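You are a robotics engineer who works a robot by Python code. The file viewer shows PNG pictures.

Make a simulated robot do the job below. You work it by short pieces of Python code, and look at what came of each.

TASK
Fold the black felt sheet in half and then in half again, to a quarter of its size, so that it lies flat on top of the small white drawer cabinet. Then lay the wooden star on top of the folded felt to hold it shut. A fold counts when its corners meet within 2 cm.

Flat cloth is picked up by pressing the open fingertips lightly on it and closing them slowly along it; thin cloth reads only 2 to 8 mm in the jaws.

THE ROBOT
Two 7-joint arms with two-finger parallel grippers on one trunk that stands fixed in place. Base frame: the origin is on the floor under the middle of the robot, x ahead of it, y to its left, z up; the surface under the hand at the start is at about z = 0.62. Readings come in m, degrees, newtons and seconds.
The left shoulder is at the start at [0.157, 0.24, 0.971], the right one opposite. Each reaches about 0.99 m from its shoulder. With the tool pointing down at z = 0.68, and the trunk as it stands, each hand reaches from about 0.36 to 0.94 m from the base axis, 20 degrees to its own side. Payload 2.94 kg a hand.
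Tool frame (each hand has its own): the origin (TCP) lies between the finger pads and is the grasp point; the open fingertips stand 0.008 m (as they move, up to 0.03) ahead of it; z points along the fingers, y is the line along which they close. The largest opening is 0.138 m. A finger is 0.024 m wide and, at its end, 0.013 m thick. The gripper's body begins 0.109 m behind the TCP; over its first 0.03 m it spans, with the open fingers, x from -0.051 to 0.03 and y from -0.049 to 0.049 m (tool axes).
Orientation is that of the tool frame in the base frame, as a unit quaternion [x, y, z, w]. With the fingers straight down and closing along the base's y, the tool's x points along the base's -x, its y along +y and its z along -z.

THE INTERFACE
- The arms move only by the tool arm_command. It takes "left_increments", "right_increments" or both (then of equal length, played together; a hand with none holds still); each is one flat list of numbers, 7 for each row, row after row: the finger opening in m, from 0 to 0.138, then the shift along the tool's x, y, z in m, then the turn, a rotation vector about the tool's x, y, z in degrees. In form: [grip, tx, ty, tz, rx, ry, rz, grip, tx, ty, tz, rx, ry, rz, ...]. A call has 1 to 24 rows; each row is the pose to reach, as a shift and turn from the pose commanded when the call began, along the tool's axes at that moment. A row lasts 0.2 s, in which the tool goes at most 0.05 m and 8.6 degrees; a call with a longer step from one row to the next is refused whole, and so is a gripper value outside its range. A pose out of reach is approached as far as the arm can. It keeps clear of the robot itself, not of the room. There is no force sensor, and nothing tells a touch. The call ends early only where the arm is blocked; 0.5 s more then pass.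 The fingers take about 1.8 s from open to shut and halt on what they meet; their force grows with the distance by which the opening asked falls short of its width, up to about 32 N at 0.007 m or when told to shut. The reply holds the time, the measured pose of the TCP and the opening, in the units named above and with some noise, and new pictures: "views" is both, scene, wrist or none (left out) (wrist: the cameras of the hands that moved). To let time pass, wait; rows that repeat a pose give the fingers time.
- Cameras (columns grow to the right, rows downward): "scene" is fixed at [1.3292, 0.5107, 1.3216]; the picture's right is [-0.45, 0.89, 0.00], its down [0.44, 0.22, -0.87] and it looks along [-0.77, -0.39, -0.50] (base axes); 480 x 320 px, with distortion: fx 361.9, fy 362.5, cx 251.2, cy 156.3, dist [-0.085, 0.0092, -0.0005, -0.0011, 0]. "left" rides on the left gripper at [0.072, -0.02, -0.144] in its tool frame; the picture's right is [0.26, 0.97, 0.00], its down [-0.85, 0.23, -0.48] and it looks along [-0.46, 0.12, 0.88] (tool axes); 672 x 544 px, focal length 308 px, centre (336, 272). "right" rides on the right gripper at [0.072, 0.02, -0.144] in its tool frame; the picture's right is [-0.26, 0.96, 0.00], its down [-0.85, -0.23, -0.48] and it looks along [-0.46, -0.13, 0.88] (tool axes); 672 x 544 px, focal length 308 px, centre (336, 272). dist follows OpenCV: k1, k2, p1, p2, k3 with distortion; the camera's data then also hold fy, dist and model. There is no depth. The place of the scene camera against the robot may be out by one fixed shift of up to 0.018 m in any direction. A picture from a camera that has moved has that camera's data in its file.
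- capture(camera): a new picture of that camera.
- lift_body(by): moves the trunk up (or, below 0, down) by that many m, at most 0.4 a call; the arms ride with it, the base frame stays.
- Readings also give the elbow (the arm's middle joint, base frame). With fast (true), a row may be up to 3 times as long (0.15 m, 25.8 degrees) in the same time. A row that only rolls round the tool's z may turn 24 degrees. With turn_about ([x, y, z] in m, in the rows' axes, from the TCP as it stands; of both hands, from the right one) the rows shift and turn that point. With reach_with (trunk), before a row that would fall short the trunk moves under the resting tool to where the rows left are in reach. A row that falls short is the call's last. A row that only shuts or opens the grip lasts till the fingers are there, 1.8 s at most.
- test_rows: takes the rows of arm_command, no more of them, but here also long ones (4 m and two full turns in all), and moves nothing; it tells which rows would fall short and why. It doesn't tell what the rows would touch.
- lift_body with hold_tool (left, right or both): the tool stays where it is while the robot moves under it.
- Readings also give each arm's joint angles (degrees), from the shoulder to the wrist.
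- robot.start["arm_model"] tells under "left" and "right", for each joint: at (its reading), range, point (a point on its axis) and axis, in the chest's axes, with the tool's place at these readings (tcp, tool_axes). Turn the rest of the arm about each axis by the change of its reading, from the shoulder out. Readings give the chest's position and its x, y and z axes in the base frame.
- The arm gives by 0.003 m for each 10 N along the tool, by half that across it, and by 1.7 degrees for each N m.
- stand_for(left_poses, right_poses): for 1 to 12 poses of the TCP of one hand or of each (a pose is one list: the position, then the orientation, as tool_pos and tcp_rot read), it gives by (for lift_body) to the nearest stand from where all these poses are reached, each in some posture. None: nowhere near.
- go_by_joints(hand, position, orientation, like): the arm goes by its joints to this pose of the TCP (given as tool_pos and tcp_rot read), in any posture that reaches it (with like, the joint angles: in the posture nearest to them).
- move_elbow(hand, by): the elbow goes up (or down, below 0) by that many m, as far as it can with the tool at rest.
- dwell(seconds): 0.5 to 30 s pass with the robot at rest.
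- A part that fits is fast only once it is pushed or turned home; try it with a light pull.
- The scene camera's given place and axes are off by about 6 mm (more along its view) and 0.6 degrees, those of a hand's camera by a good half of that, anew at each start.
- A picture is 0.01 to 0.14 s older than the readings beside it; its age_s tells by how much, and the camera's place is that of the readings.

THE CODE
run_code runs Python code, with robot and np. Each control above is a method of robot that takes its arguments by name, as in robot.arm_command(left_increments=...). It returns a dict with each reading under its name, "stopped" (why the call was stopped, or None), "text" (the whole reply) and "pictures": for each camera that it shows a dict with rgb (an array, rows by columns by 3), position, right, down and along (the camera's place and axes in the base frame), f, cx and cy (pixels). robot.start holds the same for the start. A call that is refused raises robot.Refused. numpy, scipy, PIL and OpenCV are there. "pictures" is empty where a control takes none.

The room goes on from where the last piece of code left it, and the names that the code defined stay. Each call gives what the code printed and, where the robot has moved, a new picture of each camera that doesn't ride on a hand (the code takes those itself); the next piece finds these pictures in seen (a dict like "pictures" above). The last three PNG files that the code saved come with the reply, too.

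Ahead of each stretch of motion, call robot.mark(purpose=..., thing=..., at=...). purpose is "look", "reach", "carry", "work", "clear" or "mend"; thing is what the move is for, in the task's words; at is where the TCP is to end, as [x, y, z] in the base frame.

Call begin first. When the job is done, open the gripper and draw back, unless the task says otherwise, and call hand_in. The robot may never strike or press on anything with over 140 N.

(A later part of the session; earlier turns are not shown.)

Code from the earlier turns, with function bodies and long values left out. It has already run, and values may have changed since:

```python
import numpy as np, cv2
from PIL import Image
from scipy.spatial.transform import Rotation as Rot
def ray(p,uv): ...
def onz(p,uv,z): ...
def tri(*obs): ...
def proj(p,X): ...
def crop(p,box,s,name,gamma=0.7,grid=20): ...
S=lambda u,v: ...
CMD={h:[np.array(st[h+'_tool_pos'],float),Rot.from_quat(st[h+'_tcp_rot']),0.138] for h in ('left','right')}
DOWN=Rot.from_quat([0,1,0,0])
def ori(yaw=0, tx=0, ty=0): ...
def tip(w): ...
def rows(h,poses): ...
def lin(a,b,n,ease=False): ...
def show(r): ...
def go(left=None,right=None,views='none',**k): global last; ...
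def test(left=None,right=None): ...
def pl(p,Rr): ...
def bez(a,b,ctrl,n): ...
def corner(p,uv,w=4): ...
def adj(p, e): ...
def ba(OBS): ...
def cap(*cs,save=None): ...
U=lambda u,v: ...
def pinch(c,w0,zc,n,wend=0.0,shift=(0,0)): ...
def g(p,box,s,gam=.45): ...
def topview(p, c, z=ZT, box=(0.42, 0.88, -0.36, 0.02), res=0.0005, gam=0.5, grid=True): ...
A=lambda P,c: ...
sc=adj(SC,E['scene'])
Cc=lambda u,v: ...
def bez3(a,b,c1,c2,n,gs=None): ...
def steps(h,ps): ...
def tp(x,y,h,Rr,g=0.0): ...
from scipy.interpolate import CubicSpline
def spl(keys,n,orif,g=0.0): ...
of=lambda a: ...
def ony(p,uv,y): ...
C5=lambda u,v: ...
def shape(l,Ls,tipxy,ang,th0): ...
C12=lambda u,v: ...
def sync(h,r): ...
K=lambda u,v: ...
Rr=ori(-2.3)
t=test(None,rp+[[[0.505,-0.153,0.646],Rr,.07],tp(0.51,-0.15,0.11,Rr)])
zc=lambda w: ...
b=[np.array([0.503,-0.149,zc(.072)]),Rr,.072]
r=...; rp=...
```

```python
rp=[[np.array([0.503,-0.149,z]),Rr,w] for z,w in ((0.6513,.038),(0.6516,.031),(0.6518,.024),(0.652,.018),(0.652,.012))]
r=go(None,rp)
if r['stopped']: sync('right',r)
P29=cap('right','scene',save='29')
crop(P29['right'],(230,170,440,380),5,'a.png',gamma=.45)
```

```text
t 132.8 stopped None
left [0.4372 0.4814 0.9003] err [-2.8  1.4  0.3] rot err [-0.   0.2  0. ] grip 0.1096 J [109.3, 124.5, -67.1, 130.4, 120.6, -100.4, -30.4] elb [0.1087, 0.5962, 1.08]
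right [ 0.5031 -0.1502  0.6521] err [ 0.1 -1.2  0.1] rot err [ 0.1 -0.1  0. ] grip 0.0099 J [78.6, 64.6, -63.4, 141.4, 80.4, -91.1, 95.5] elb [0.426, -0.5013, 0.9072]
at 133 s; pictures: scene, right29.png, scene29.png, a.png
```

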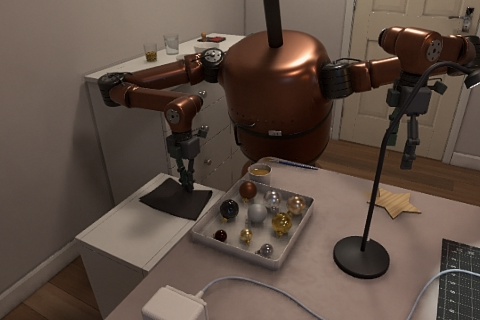

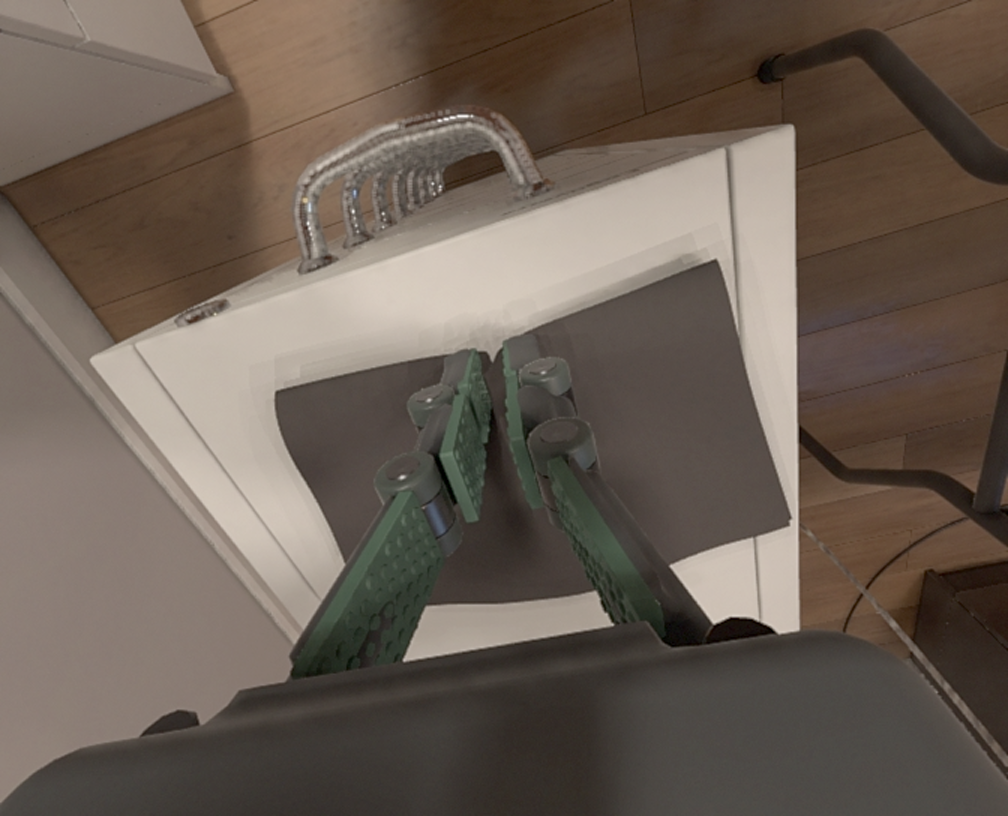

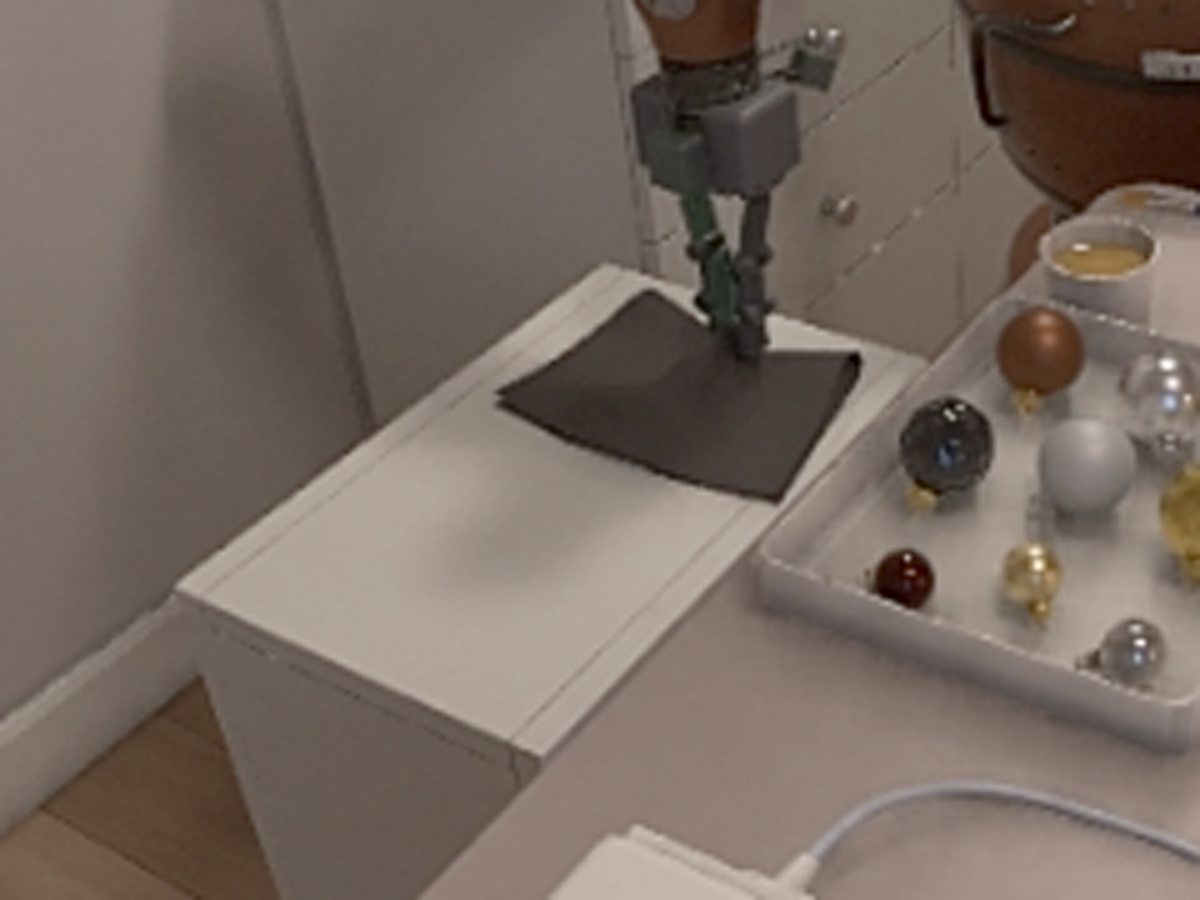

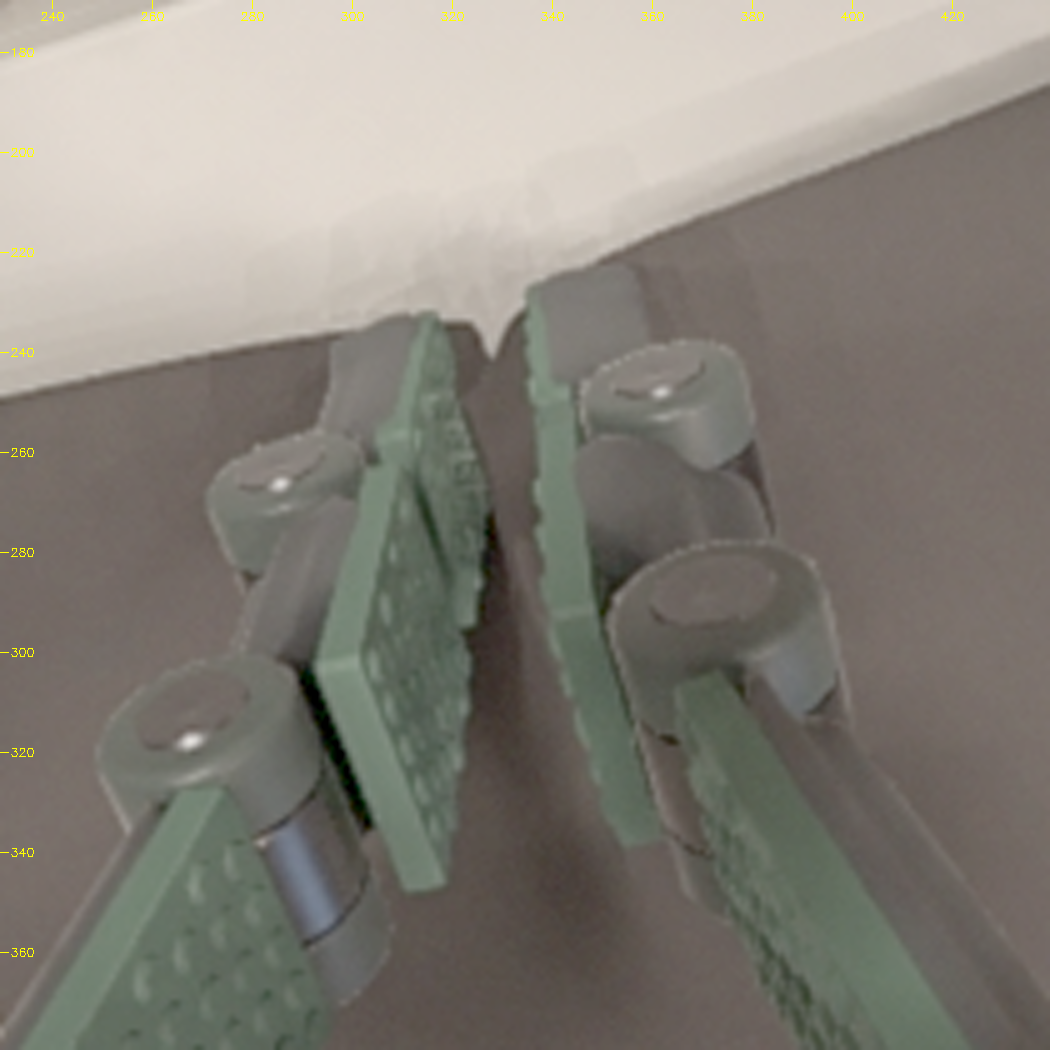

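```python
r=go(None,[[np.array([0.503,-0.149,0.6525]),Rr,0.005]])
if r['stopped']: sync('right',r)
else:
    robot.mark(purpose='work',thing='fold the black felt sheet in half again: lift it by its centre',at=[0.52,-0.15,0.75])
    rp=lin(CMD['right'],[np.array([0.510,-0.149,0.700]),Rr,0.005],8,True)
    r=go(None,rp)
    if r['stopped']: sync('right',r)
P30=cap('right','scene',save='30')
```

```text
t 133.6 stopped None
left [0.4372 0.4814 0.9003] err [-2.8  1.4  0.3] rot err [-0.   0.2  0. ] grip 0.1096 J [109.3, 124.5, -67.1, 130.4, 120.6, -100.4, -30.4] elb [0.1069, 0.5961, 1.0811]
right [ 0.5023 -0.1494  0.6529] err [-0.7 -0.4  0.4] rot err [ 0.1 -0.2  0. ] grip 0.0053 J [78.7, 64.7, -63.3, 141.5, 80.5, -91.2, 95.6] elb [0.4259, -0.5004, 0.91]
t 135.7 stopped None
left [0.4373 0.4814 0.9003] err [-2.7  1.4  0.3] rot err [-0.   0.2  0. ] grip 0.1096 J [109.3, 124.5, -67.1, 130.4, 120.6, -100.4, -30.4] elb [0.1062, 0.5962, 1.0769]
right [ 0.5099 -0.1494  0.6991] err [-0.1 -0.4 -0.9] rot err [-0.  -0.1  0. ] grip 0.0053 J [83.4, 65.9, -58.9, 141.1, 88.9, -93.5, 95.3] elb [0.4298, -0.4987, 0.9368]
at 136 s; pictures: scene, right30.png, scene30.png
```

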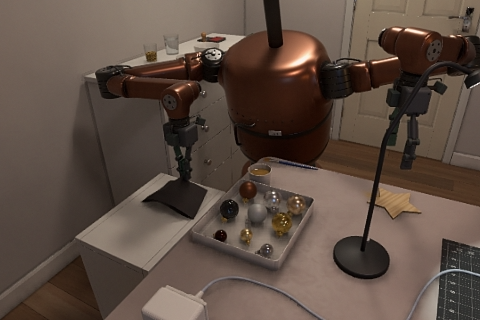

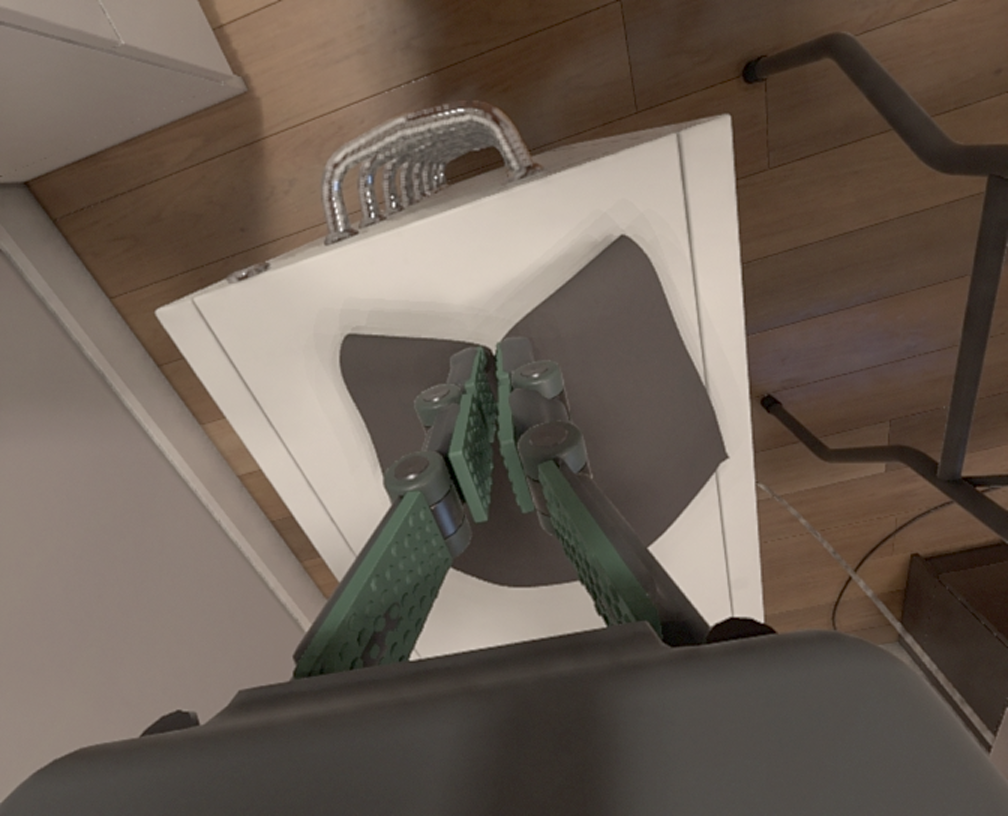

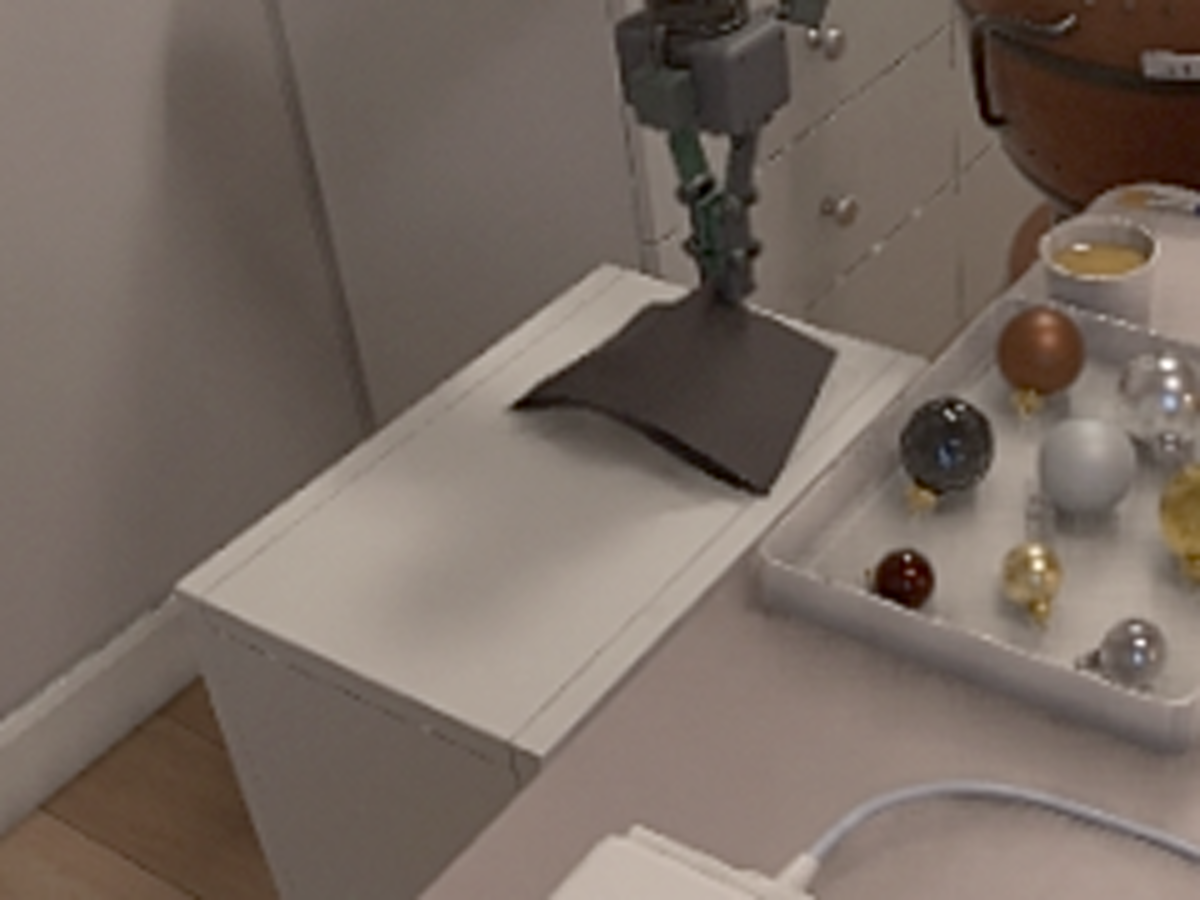

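```python
P31=cap('right','scene')
Image.fromarray(np.hstack([g(p['right'],(270,190,390,320),6) for p in (P30,P31)])).save('a.png')
Image.fromarray(np.hstack([g(p['scene'],(135,150,220,230),9,.35) for p in (P30,P31)])).save('b.png')
```

```text
at 136 s; pictures: a.png, b.png
```

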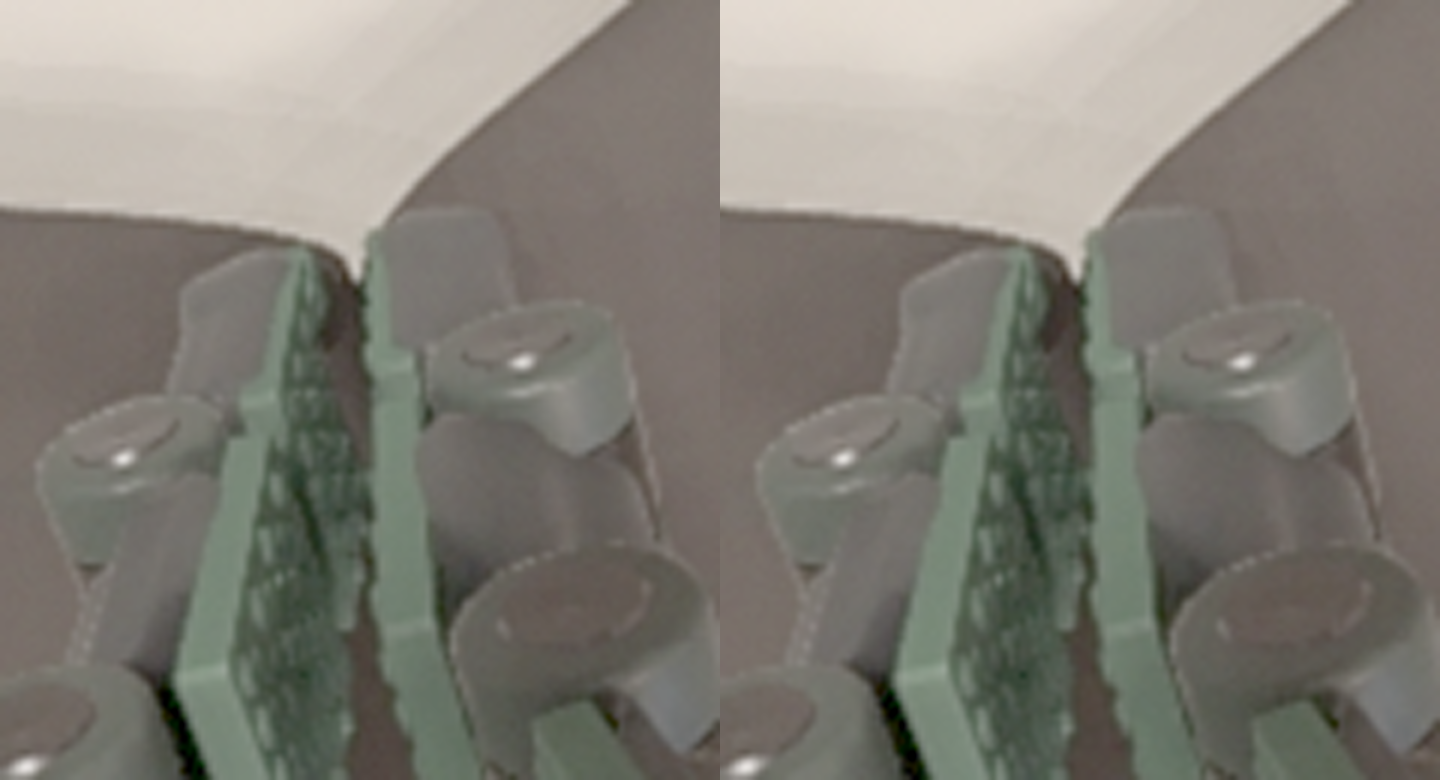

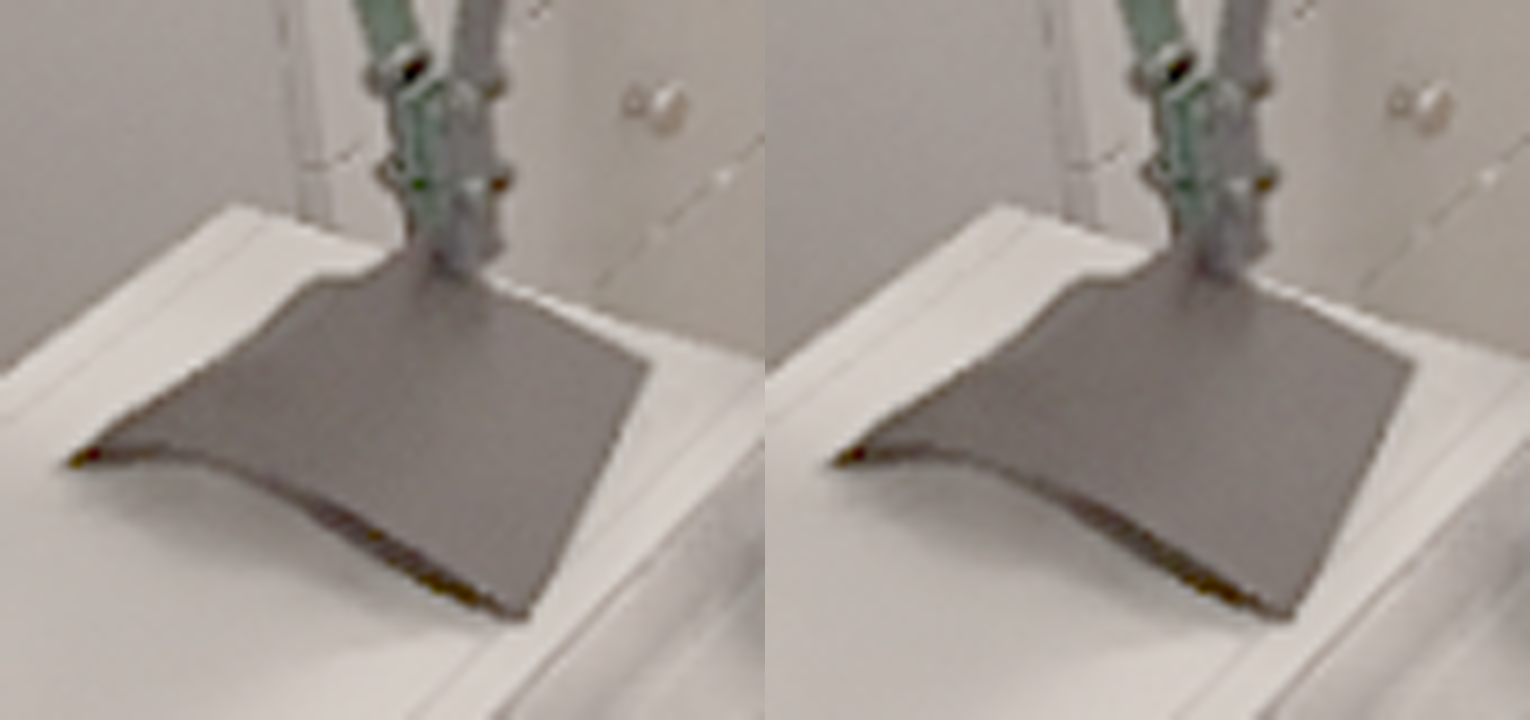

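```python
rp=lin(CMD['right'],[np.array([0.530,-0.146,0.765]),Rr,0.005],11,True)
r=go(None,rp)
if r['stopped']: sync('right',r)
P32=cap('right','scene',save='32')
```

```text
t 138.3 stopped None
left [0.4373 0.4814 0.9003] err [-2.7  1.4  0.3] rot err [-0.   0.2  0. ] grip 0.1096 J [109.3, 124.5, -67.1, 130.4, 120.6, -100.4, -30.4] elb [0.1062, 0.5962, 1.0769]
right [ 0.5279 -0.1448  0.7674] err [-2.1  1.2  2.4] rot err [-0.  -0.1  0. ] grip 0.0053 J [90.5, 66.3, -53.7, 136.7, 99.4, -97.5, 93.5] elb [0.4384, -0.4908, 0.971]
at 139 s; pictures: scene, right32.png, scene32.png
```

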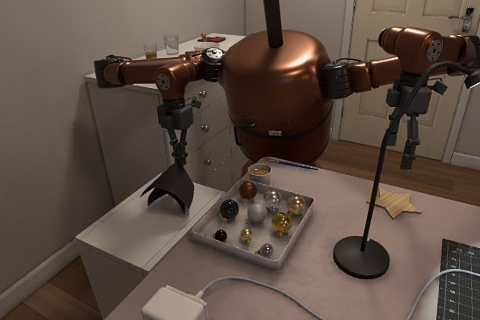

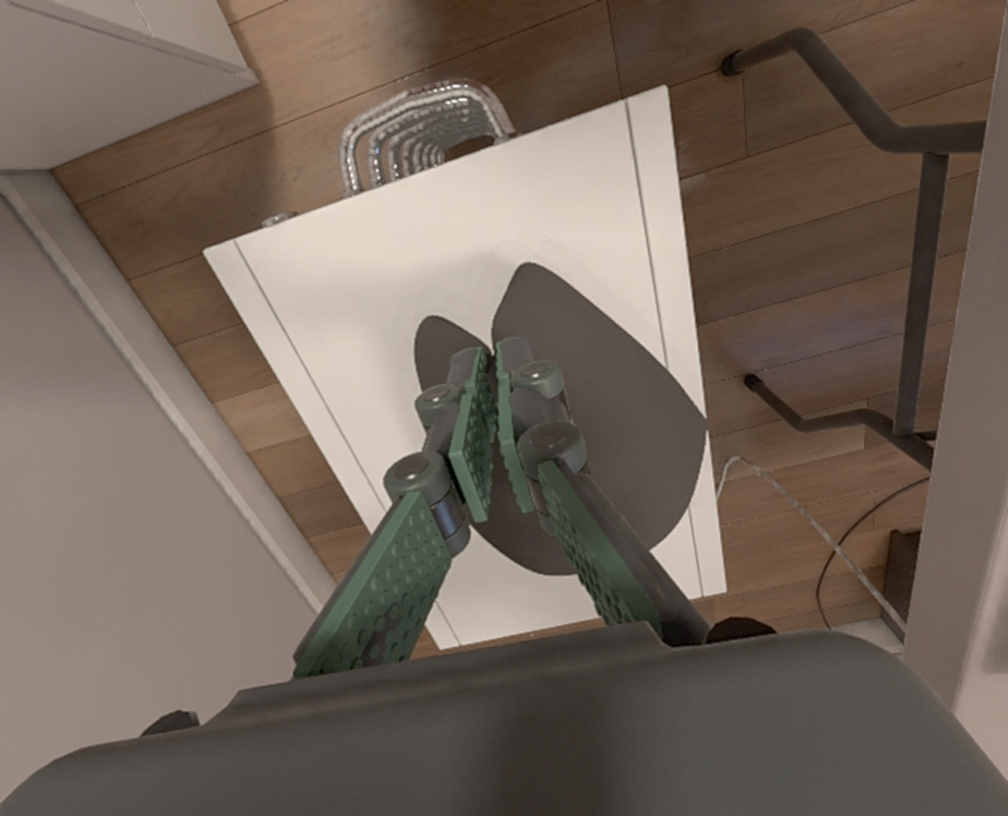

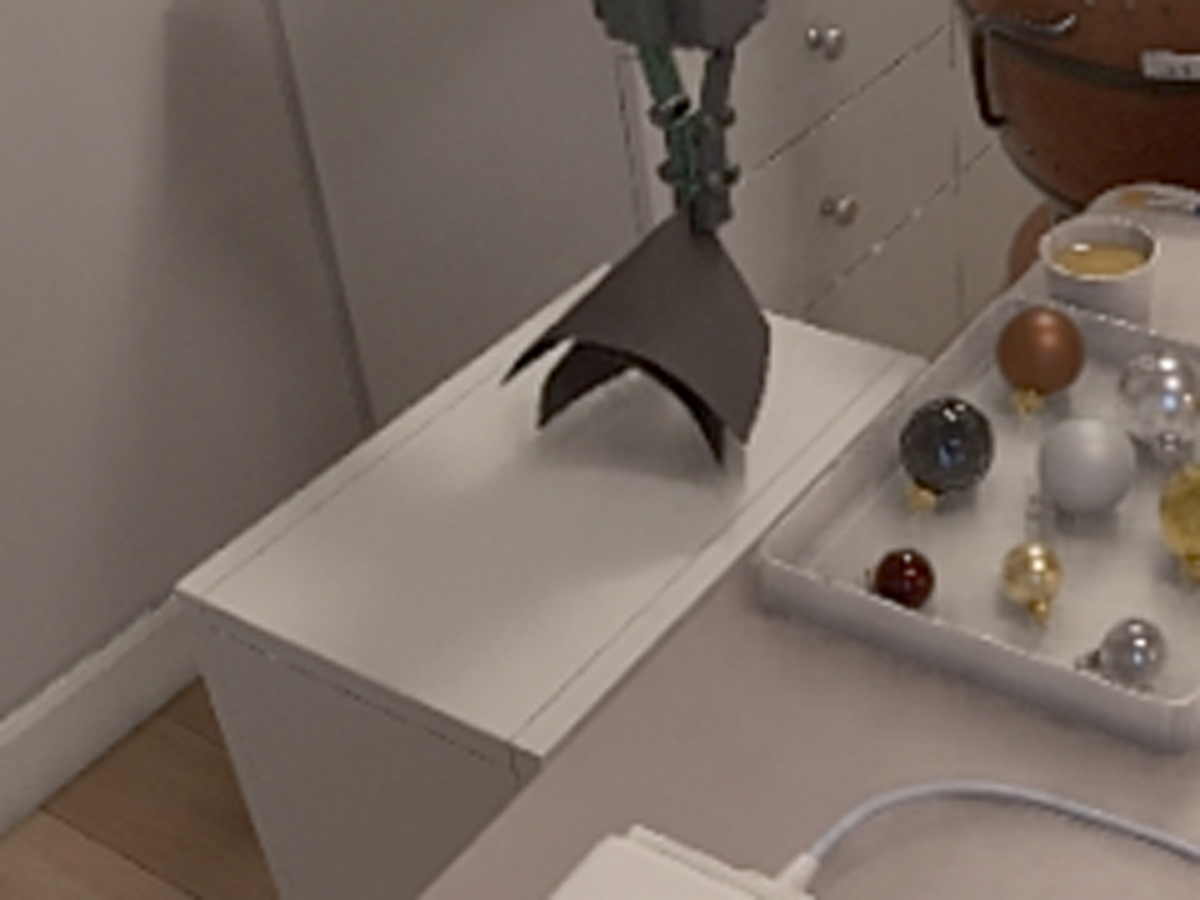

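```python
print('outer left',tri((A(P32,'right'),U(708,428)),(sc,C5(745,445))))
of2=lambda a:ori(-2.3,tx=a)
rp=spl([[0.530,-0.146,0.1125,0],[0.548,-0.130,0.138,22],[0.562,-0.122,0.140,58]],14,of2,0.005)
print(steps('right',rp))
t=test(None,rp+[tp(0.55,-0.18,0.08,of2(68),.005),tp(0.535,-0.235,0.025,of2(75),.005)])
if 'short' not in t['text']:
    robot.mark(purpose='work',thing='fold the black felt sheet in half again: lay it over',at=[0.535,-0.268,0.652])
    r=go(None,rp)
    if r['stopped']: sync('right',r)
    P33=cap('right','scene',save='33')
```

```text
outer left (array([ 0.6363, -0.0467,  0.6625]), [0.0014, 0.0014])
(np.float64(0.004520519888224015), np.float64(8.159902310622975))
every row is in reach
t 142.2 stopped None
left [0.4372 0.4814 0.9005] err [-2.8  1.4  0.5] rot err [-0.   0.2  0. ] grip 0.1096 J [109.1, 124.4, -67.5, 130.5, 120.4, -100.0, -30.4] elb [0.1064, 0.5985, 1.0844]
right [ 0.5607 -0.1515  0.7762] err [-1.3    -0.6664 -0.3173] rot err [ 0.2 -0.3  0.1] grip 0.0049 J [49.7, 85.2, -27.2, 125.7, 131.7, -50.5, 39.7] elb [0.2837, -0.5962, 0.9357]
at 142 s; pictures: scene, right33.png, scene33.png
```

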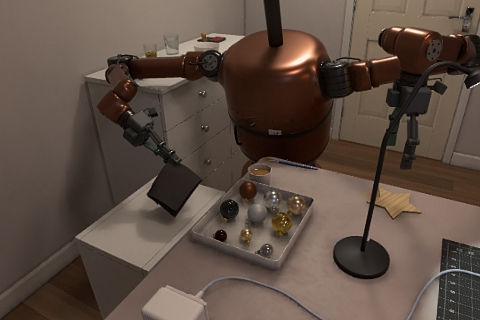

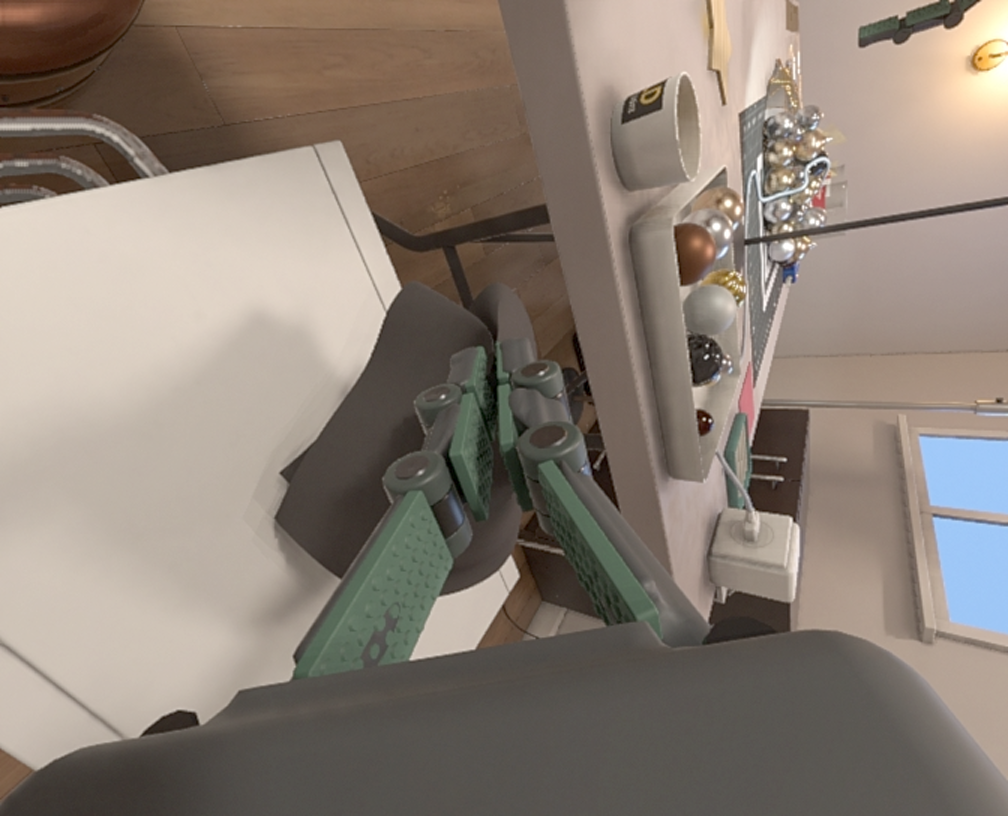

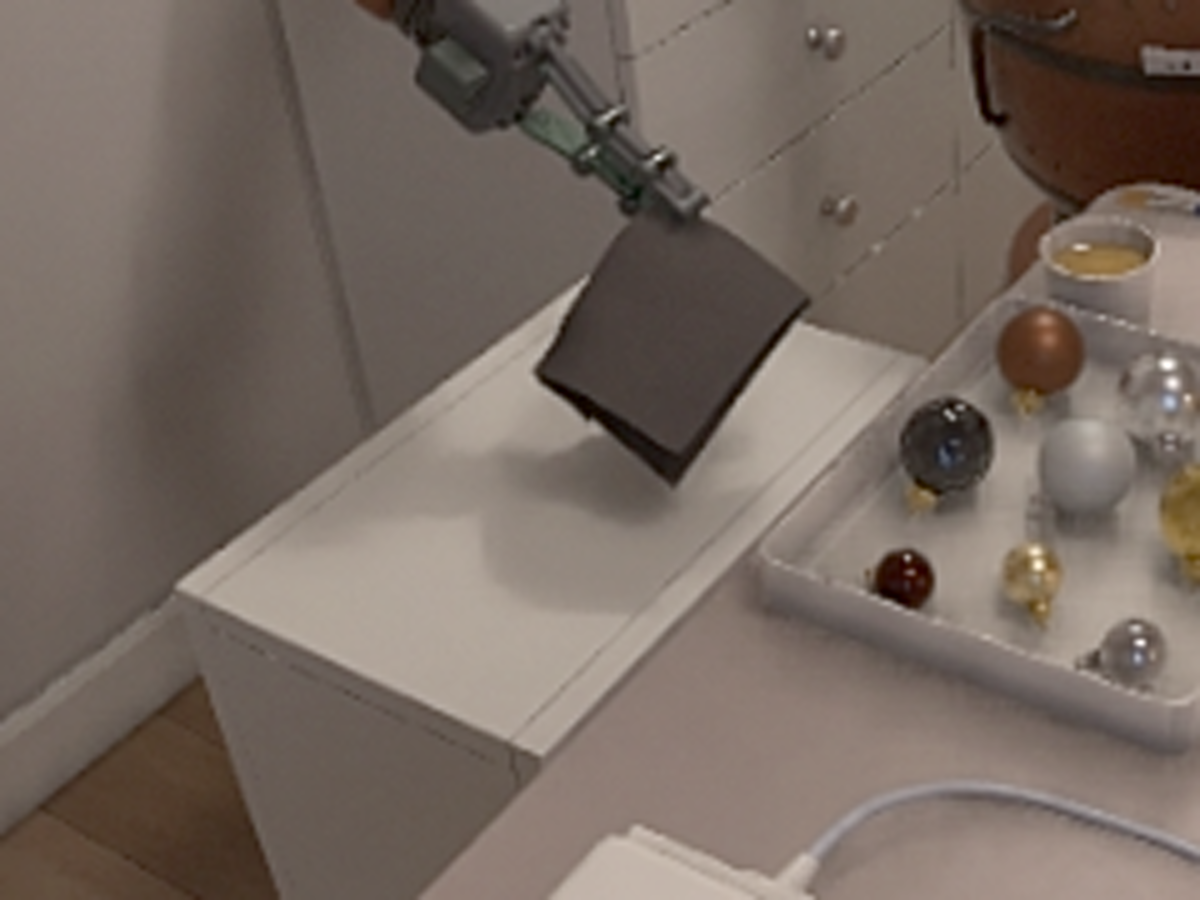

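```python
AM=robot.start['arm_model']
def fk(h,q,r=None):
    m=AM[h];r=r or last
    Rc=np.array(r['chest axes']).T;pc=np.array(r['chest position'])
    Rm=np.eye(3);t=np.zeros(3);pts=[];ax=[]
    for i in range(7):
        p=np.array(m['point'][i]);a=np.array(m['axis'][i]);a/=np.linalg.norm(a)
        pts.append(pc+Rc@(Rm@p+t));ax.append(Rc@Rm@a)
        Ri=Rot.from_rotvec(a*np.radians(q[i]-m['at'][i])).as_matrix()
        t=t+Rm@(p-Ri@p);Rm=Rm@Ri
    return pc+Rc@(Rm@np.array(m['tcp'])+t),Rot.from_matrix(Rc@Rm@np.array(m['tool_axes']).T),np.array(pts),np.array(ax)
def ik(h,q,p,Rr,it=30,W=None):
    q=np.array(q,float)
    for _ in range(it):
        x,Rx,pts,ax=fk(h,q);e=np.r_[p-x,(Rr*Rx.inv()).as_rotvec()]
        if np.abs(e).max()<1e-5: break
        J=np.vstack([np.cross(ax,x-pts).T,ax.T])
        dq=J.T@np.linalg.solve(J@J.T+1e-5*np.eye(6),e);s=min(1,0.15/np.abs(dq).max())
        q+=np.degrees(dq*s)
    return q
def roll(h,q,ps):
    o=[]
    for p in ps:
        q=ik(h,q,p[0],p[1]);o.append((q.round(0),fk(h,q)[2][3].round(3)))
    return o
q=last['right_joint angles'];x,Rx,pts,ax=fk('right',q);print(x,pts[3],ax[3])
print('replay',roll('right',[90.5,66.3,-53.7,136.7,99.4,-97.5,93.5],rp)[-1])
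def family(h,q,p,Rr):
    q=ik(h,q,p,Rr,100);out=[]
    for sgn in (-1,1):
        qq=q.copy();prev=None
        for k in range(36):
            x,Rx,pts,ax=fk(h,qq);J=np.vstack([np.cross(ax,x-pts).T,ax.T]);n=np.linalg.svd(J)[2][-1]
            n=n*(sgn*np.sign(n[2]) if prev is None else np.sign(n@prev));prev=n
            qq=ik(h,qq+5*n,p,Rr)
            ok=all(a<=v<=b for v,(a,b) in zip(qq,AM[h]['range']))
            if k%4==3: out.append((sgn*k,qq.round(0),fk(h,qq)[2][3].round(3),ok))
    for o in sorted(out,key=lambda o:o[0]): print(o)
for yaw,tl,xx in ((-2.3,75,.535),(-2.3,65,.55)):
    path=spl([[0.562,-0.122,0.140,58],[(xx+.562)/2,-0.18,0.08,(58+tl)/2],[xx,-0.235,0.025,tl]],12,of2,0.005)
    o=roll('right',q,path);print(o[5],o[-1])
family('right',o[-1][0],path[-1][0],path[-1][1])
Image.fromarray(g(P33['scene'],(60,10,260,160),6,.5)).save('a.png')
```

```text
[ 0.5601 -0.1525  0.7761] [ 0.2833 -0.5963  0.934 ] [-0.0312 -0.0573  0.9979]
replay (array([ 50.,  85., -27., 125., 131., -51.,  41.]), array([ 0.286, -0.595,  0.932]))
(array([ 33.,  84., -21., 116., 144., -54.,  16.]), array([ 0.243, -0.607,  0.901])) (array([ 23.,  76., -17., 102., 151., -66.,  -1.]), array([ 0.215, -0.602,  0.847]))
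(array([ 37.,  85., -24., 118., 139., -53.,  22.]), array([ 0.252, -0.605,  0.915])) (array([ 28.,  82., -21., 107., 144., -61.,   7.]), array([ 0.231, -0.607,  0.884]))
(-35, array([ 120.,   78., -146.,   96.,  204.,  -59.,  -46.]), array([ 0.382, -0.522,  1.073]), False)
(-31, array([ 113.,   84., -134.,   98.,  194.,  -56.,  -38.]), array([ 0.356, -0.546,  1.056]), False)
(-27, array([ 104.,   88., -120.,  100.,  186.,  -55.,  -31.]), array([ 0.334, -0.564,  1.038]), False)
(-23, array([  94.,   91., -106.,  102.,  179.,  -54.,  -25.]), array([ 0.317, -0.577,  1.02 ]), False)
(-19, array([ 82.,  92., -92., 103., 174., -54., -20.]), array([ 0.302, -0.586,  1.003]), False)
(-15, array([ 71.,  92., -77., 104., 169., -54., -15.]), array([ 0.289, -0.593,  0.986]), False)
(-11, array([ 59.,  92., -63., 105., 164., -54., -11.]), array([ 0.276, -0.599,  0.968]), True)
(-7, array([ 47.,  90., -48., 106., 158., -56.,  -6.]), array([ 0.262, -0.604,  0.946]), True)
(-3, array([ 37.,  87., -34., 106., 152., -57.,   0.]), array([ 0.247, -0.607,  0.919]), True)
(3, array([ 22.,  74.,  -9., 108., 135., -66.,  14.]), array([ 0.214, -0.599,  0.835]), True)
(7, array([ 19.,  64.,   0., 109., 125., -74.,  21.]), array([ 0.201, -0.579,  0.779]), True)
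(11, array([ 19.,  53.,   9., 110., 117., -84.,  27.]), array([ 0.197, -0.544,  0.723]), True)
(15, array([ 21.,  42.,  17., 111., 109., -95.,  31.]), array([ 0.204, -0.496,  0.673]), True)
(19, array([  24.,   31.,   25.,  111.,  102., -107.,   35.]), array([ 0.222, -0.44 ,  0.635]), True)
(23, array([  29.,   21.,   33.,  112.,   96., -120.,   37.]), array([ 0.249, -0.379,  0.612]), False)
(27, array([  36.,   12.,   42.,  112.,   89., -132.,   37.]), array([ 0.283, -0.319,  0.607]), False)
(31, array([  44.,    4.,   51.,  112.,   81., -143.,   36.]), array([ 0.322, -0.265,  0.618]), False)
(35, array([  52.,   -1.,   60.,  112.,   71., -153.,   31.]), array([ 0.359, -0.223,  0.641]), False)
at 142 s; pictures: a.png
```

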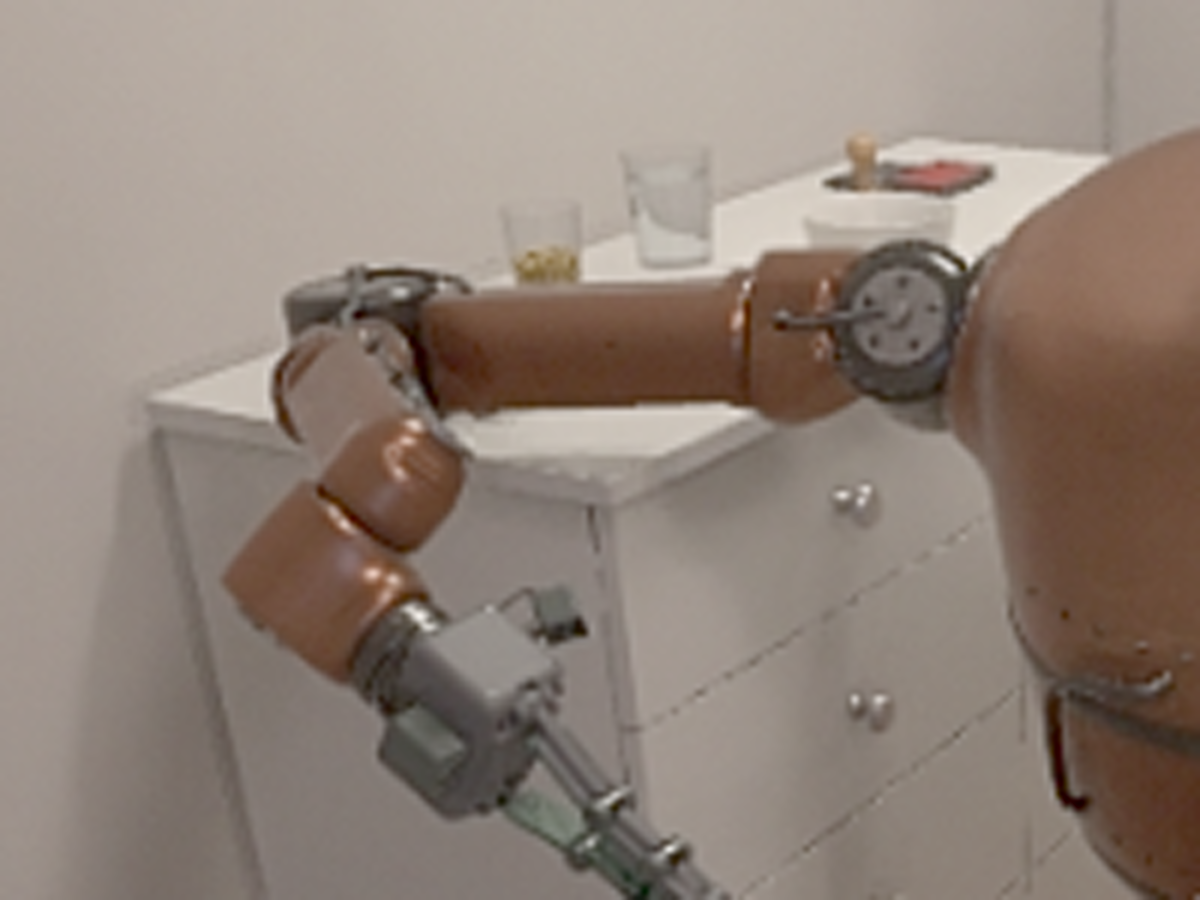

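```python
def dbox(p):
    d=np.array([max(p[0]-0.255,0),max(p[1]+0.43,0),max(p[2]-0.865,0)]);return np.linalg.norm(d)
def clear(q):
    x,Rx,pts,ax=fk('right',q);e=pts[3]
    c=[dbox(e+ax[3]*s)-0.055 for s in (-.03,0,.03)]
    c+=[dbox(pts[1]*(1-t)+e*t)-0.045 for t in np.linspace(.2,.9,8)]+[dbox(pts[5]*(1-t)+e*t)-0.045 for t in np.linspace(0,.9,8)]
    return min(c)
def raise_elbow(h,q,dz):
    p,Rr,pts,_=fk(h,q);z0=pts[3][2];q=np.array(q,float)
    for k in range(200):
        x,Rx,pts,ax=fk(h,q)
        if pts[3][2]>=z0+dz: break
        J=np.vstack([np.cross(ax,x-pts).T,ax.T]);n=np.linalg.svd(J)[2][-1]
        if fk(h,q+n)[2][3][2]<pts[3][2]: n=-n
        q=ik(h,q+1.5*n,p,Rr)
    return q
print('now',clear(q))
def ori2(yaw,tl): return Rot.from_euler('z',yaw,degrees=True)*Rot.from_euler('x',tl,degrees=True)*DOWN
def spl2(keys,n,g):
    K=np.array(keys,float);d=np.r_[0,np.cumsum(np.linalg.norm(np.diff(K[:,:3],axis=0),axis=1))];cs=CubicSpline(d/d[-1],K,bc_type='natural');o=[]
    for i in range(1,n+1):
        t=i/n;t=0.6*t+0.4*(0.5-0.5*np.cos(np.pi*t));k=cs(t);o.append(tp(k[0],k[1],k[2],ori2(k[4],k[3]),g))
    return o
for dz in (0,.06,.1,.13):
    q1=raise_elbow('right',q,dz);print('dz',dz,q1.round(0),fk('right',q1)[2][3])
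    for xx,yy,tl,yaw in ((.55,-.21,60,-2),(.55,-.21,70,-2),(.57,-.21,65,10),(.57,-.21,65,-15),(.60,-.21,65,-2)):
        path=spl2([[0.562,-0.122,0.140,58,-2],[(xx+.562)/2,(yy-.122)/2,0.08,(58+tl)/2,(yaw-2)/2],[xx,yy,0.025,tl,yaw]],12,.005)
        path+=lin(path[-1],[path[-1][0]-path[-1][1].apply([0,0,.05]),path[-1][1],.03],4)
        o=roll('right',q1,path);print('   ',(xx,yy,tl,yaw),o[11],round(min(clear(a) for a,_ in o[:12]),3),o[-1][0][4],round(clear(o[-1][0]),3))
```

```text
now -0.006225457691040943
dz 0 [ 50.  85. -27. 126. 132. -50.  40.] [ 0.2833 -0.5963  0.934 ]
    (0.55, -0.21, 60, -2) (array([ 31.,  84., -24., 115., 138., -52.,  13.]), array([ 0.236, -0.609,  0.902])) -0.05 145.0 -0.019
    (0.55, -0.21, 70, -2) (array([ 26.,  78., -20., 108., 145., -58.,   4.]), array([ 0.225, -0.603,  0.858])) -0.055 150.0 -0.055
    (0.57, -0.21, 65, 10) (array([ 41.,  73., -27.,  99., 138., -73.,   6.]), array([ 0.285, -0.58 ,  0.846])) -0.042 141.0 -0.032
    (0.57, -0.21, 65, -15) (array([ 22.,  86., -20., 119., 142., -38.,  13.]), array([ 0.208, -0.615,  0.903])) -0.042 151.0 -0.016
    (0.6, -0.21, 65, -2) (array([ 36.,  76., -25., 104., 138., -60.,  11.]), array([ 0.265, -0.59 ,  0.855])) -0.052 143.0 -0.055
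dz 0.06 [ 69.  92. -51. 125. 143. -44.  30.] [ 0.292  -0.591   0.9955]
    (0.55, -0.21, 60, -2) (array([ 52.,  92., -52., 114., 152., -46.,   1.]), array([ 0.265, -0.603,  0.964])) 0.015 158.0 0.042
    (0.55, -0.21, 70, -2) (array([ 45.,  88., -48., 106., 163., -53., -11.]), array([ 0.264, -0.603,  0.93 ])) -0.017 167.0 0.005
    (0.57, -0.21, 65, 10) (array([ 56.,  81., -50.,  98., 151., -66.,  -5.]), array([ 0.311, -0.583,  0.911])) -0.005 154.0 -0.004
    (0.57, -0.21, 65, -15) (array([ 44.,  94., -49., 116., 162., -34.,  -5.]), array([ 0.245, -0.609,  0.965])) 0.017 170.0 0.042
    (0.6, -0.21, 65, -2) (array([ 53.,  84., -49., 102., 154., -54.,  -1.]), array([ 0.293, -0.592,  0.922])) -0.014 157.0 -0.003
dz 0.1 [ 91.  94. -76. 124. 151. -41.  22.] [ 0.3004 -0.5812  1.0348]
    (0.55, -0.21, 60, -2) (array([ 73.,  94., -77., 113., 161., -44.,  -8.]), array([ 0.286, -0.593,  0.997])) 0.052 164.0 0.067
    (0.55, -0.21, 70, -2) (array([ 65.,  90., -73., 104., 174., -52., -21.]), array([ 0.291, -0.594,  0.968])) 0.023 175.0 0.039
    (0.57, -0.21, 65, 10) (array([ 73.,  84., -74.,  96., 162., -63., -14.]), array([ 0.335, -0.573,  0.957])) 0.039 163.0 0.039
    (0.57, -0.21, 65, -15) (array([ 66.,  96., -74., 114., 174., -34., -16.]), array([ 0.267, -0.6  ,  0.994])) 0.049 177.0 0.059
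    (0.6, -0.21, 65, -2) (array([ 71.,  87., -73., 100., 165., -52., -11.]), array([ 0.317, -0.582,  0.964])) 0.034 167.0 0.039
dz 0.13 [109.  93. -97. 123. 159. -39.  14.] [ 0.3086 -0.5699  1.0651]
    (0.55, -0.21, 60, -2) (array([ 90.,  93., -97., 111., 168., -44., -15.]), array([ 0.302, -0.583,  1.02 ])) 0.079 169.0 0.089
    (0.55, -0.21, 70, -2) (array([ 81.,  90., -93., 103., 181., -52., -29.]), array([ 0.311, -0.583,  0.992])) 0.056 181.0 0.063
    (0.57, -0.21, 65, 10) (array([ 87.,  83., -93.,  94., 170., -62., -21.]), array([ 0.354, -0.56 ,  0.987])) 0.067 171.0 0.072
    (0.57, -0.21, 65, -15) (array([ 82.,  95., -93., 113., 182., -35., -23.]), array([ 0.283, -0.592,  1.013])) 0.067 181.0 0.071
    (0.6, -0.21, 65, -2) (array([ 86.,  86., -92.,  98., 174., -51., -19.]), array([ 0.336, -0.57 ,  0.992])) 0.069 175.0 0.07
at 142 s; pictures: none, as the robot has not moved
```

```python
r=robot.move_elbow(hand='right',by=0.10);last=r;show(r)
q=r['right_joint angles'];print(clear(q))
path=spl2([[0.562,-0.122,0.140,58,-2.3],[0.570,-0.160,0.098,61,0],[0.570,-0.192,0.062,62,3]],11,.005)
o=roll('right',q,path);print(o[-1],min(clear(a) for a,_ in o))
t=test(None,path)
if 'short' not in t['text'] and min(clear(a) for a,_ in o)>0.02 and not r['stopped']:
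    r=go(None,path)
    if r['stopped']: sync('right',r)
    print(clear(r['right_joint angles']))
P34=cap('right','scene',save='34')
```

```text
t 144.4 stopped None
left [0.4371 0.4814 0.8999] err [-2.9  1.4 -0.1] rot err [-0.   0.2  0. ] grip 0.1096 J [109.1, 124.4, -67.5, 130.5, 120.3, -99.9, -30.4] elb [0.1064, 0.5985, 1.0844]
right [ 0.5621 -0.1519  0.7767] err [ 0.1    -1.0664  0.1827] rot err [ 0.1 -0.2  0.2] grip 0.0049 J [88.3, 93.8, -73.2, 124.3, 149.9, -41.0, 22.8] elb [0.2998, -0.5826, 1.0309]
0.08655795894267888
(array([ 75.,  90., -72., 108., 160., -52.,  -4.]), array([ 0.305, -0.586,  0.99 ])) 0.04979507299055554
every row is in reach
t 147.2 stopped None
left [0.4372 0.4813 0.9004] err [-2.8  1.3  0.4] rot err [-0.   0.2  0. ] grip 0.1096 J [109.5, 124.6, -66.9, 130.3, 120.8, -100.6, -30.4] elb [0.1087, 0.5947, 1.0766]
right [ 0.5706 -0.2222  0.6965] err [-0.9711 -0.2209  0.038 ] rot err [ 0.  -0.  -0.1] grip 0.0049 J [76.6, 91.4, -73.5, 109.0, 160.9, -51.7, -4.3] elb [0.3054, -0.5877, 0.9898]
0.05316665349587459
at 147 s; pictures: scene, right34.png, scene34.png
```

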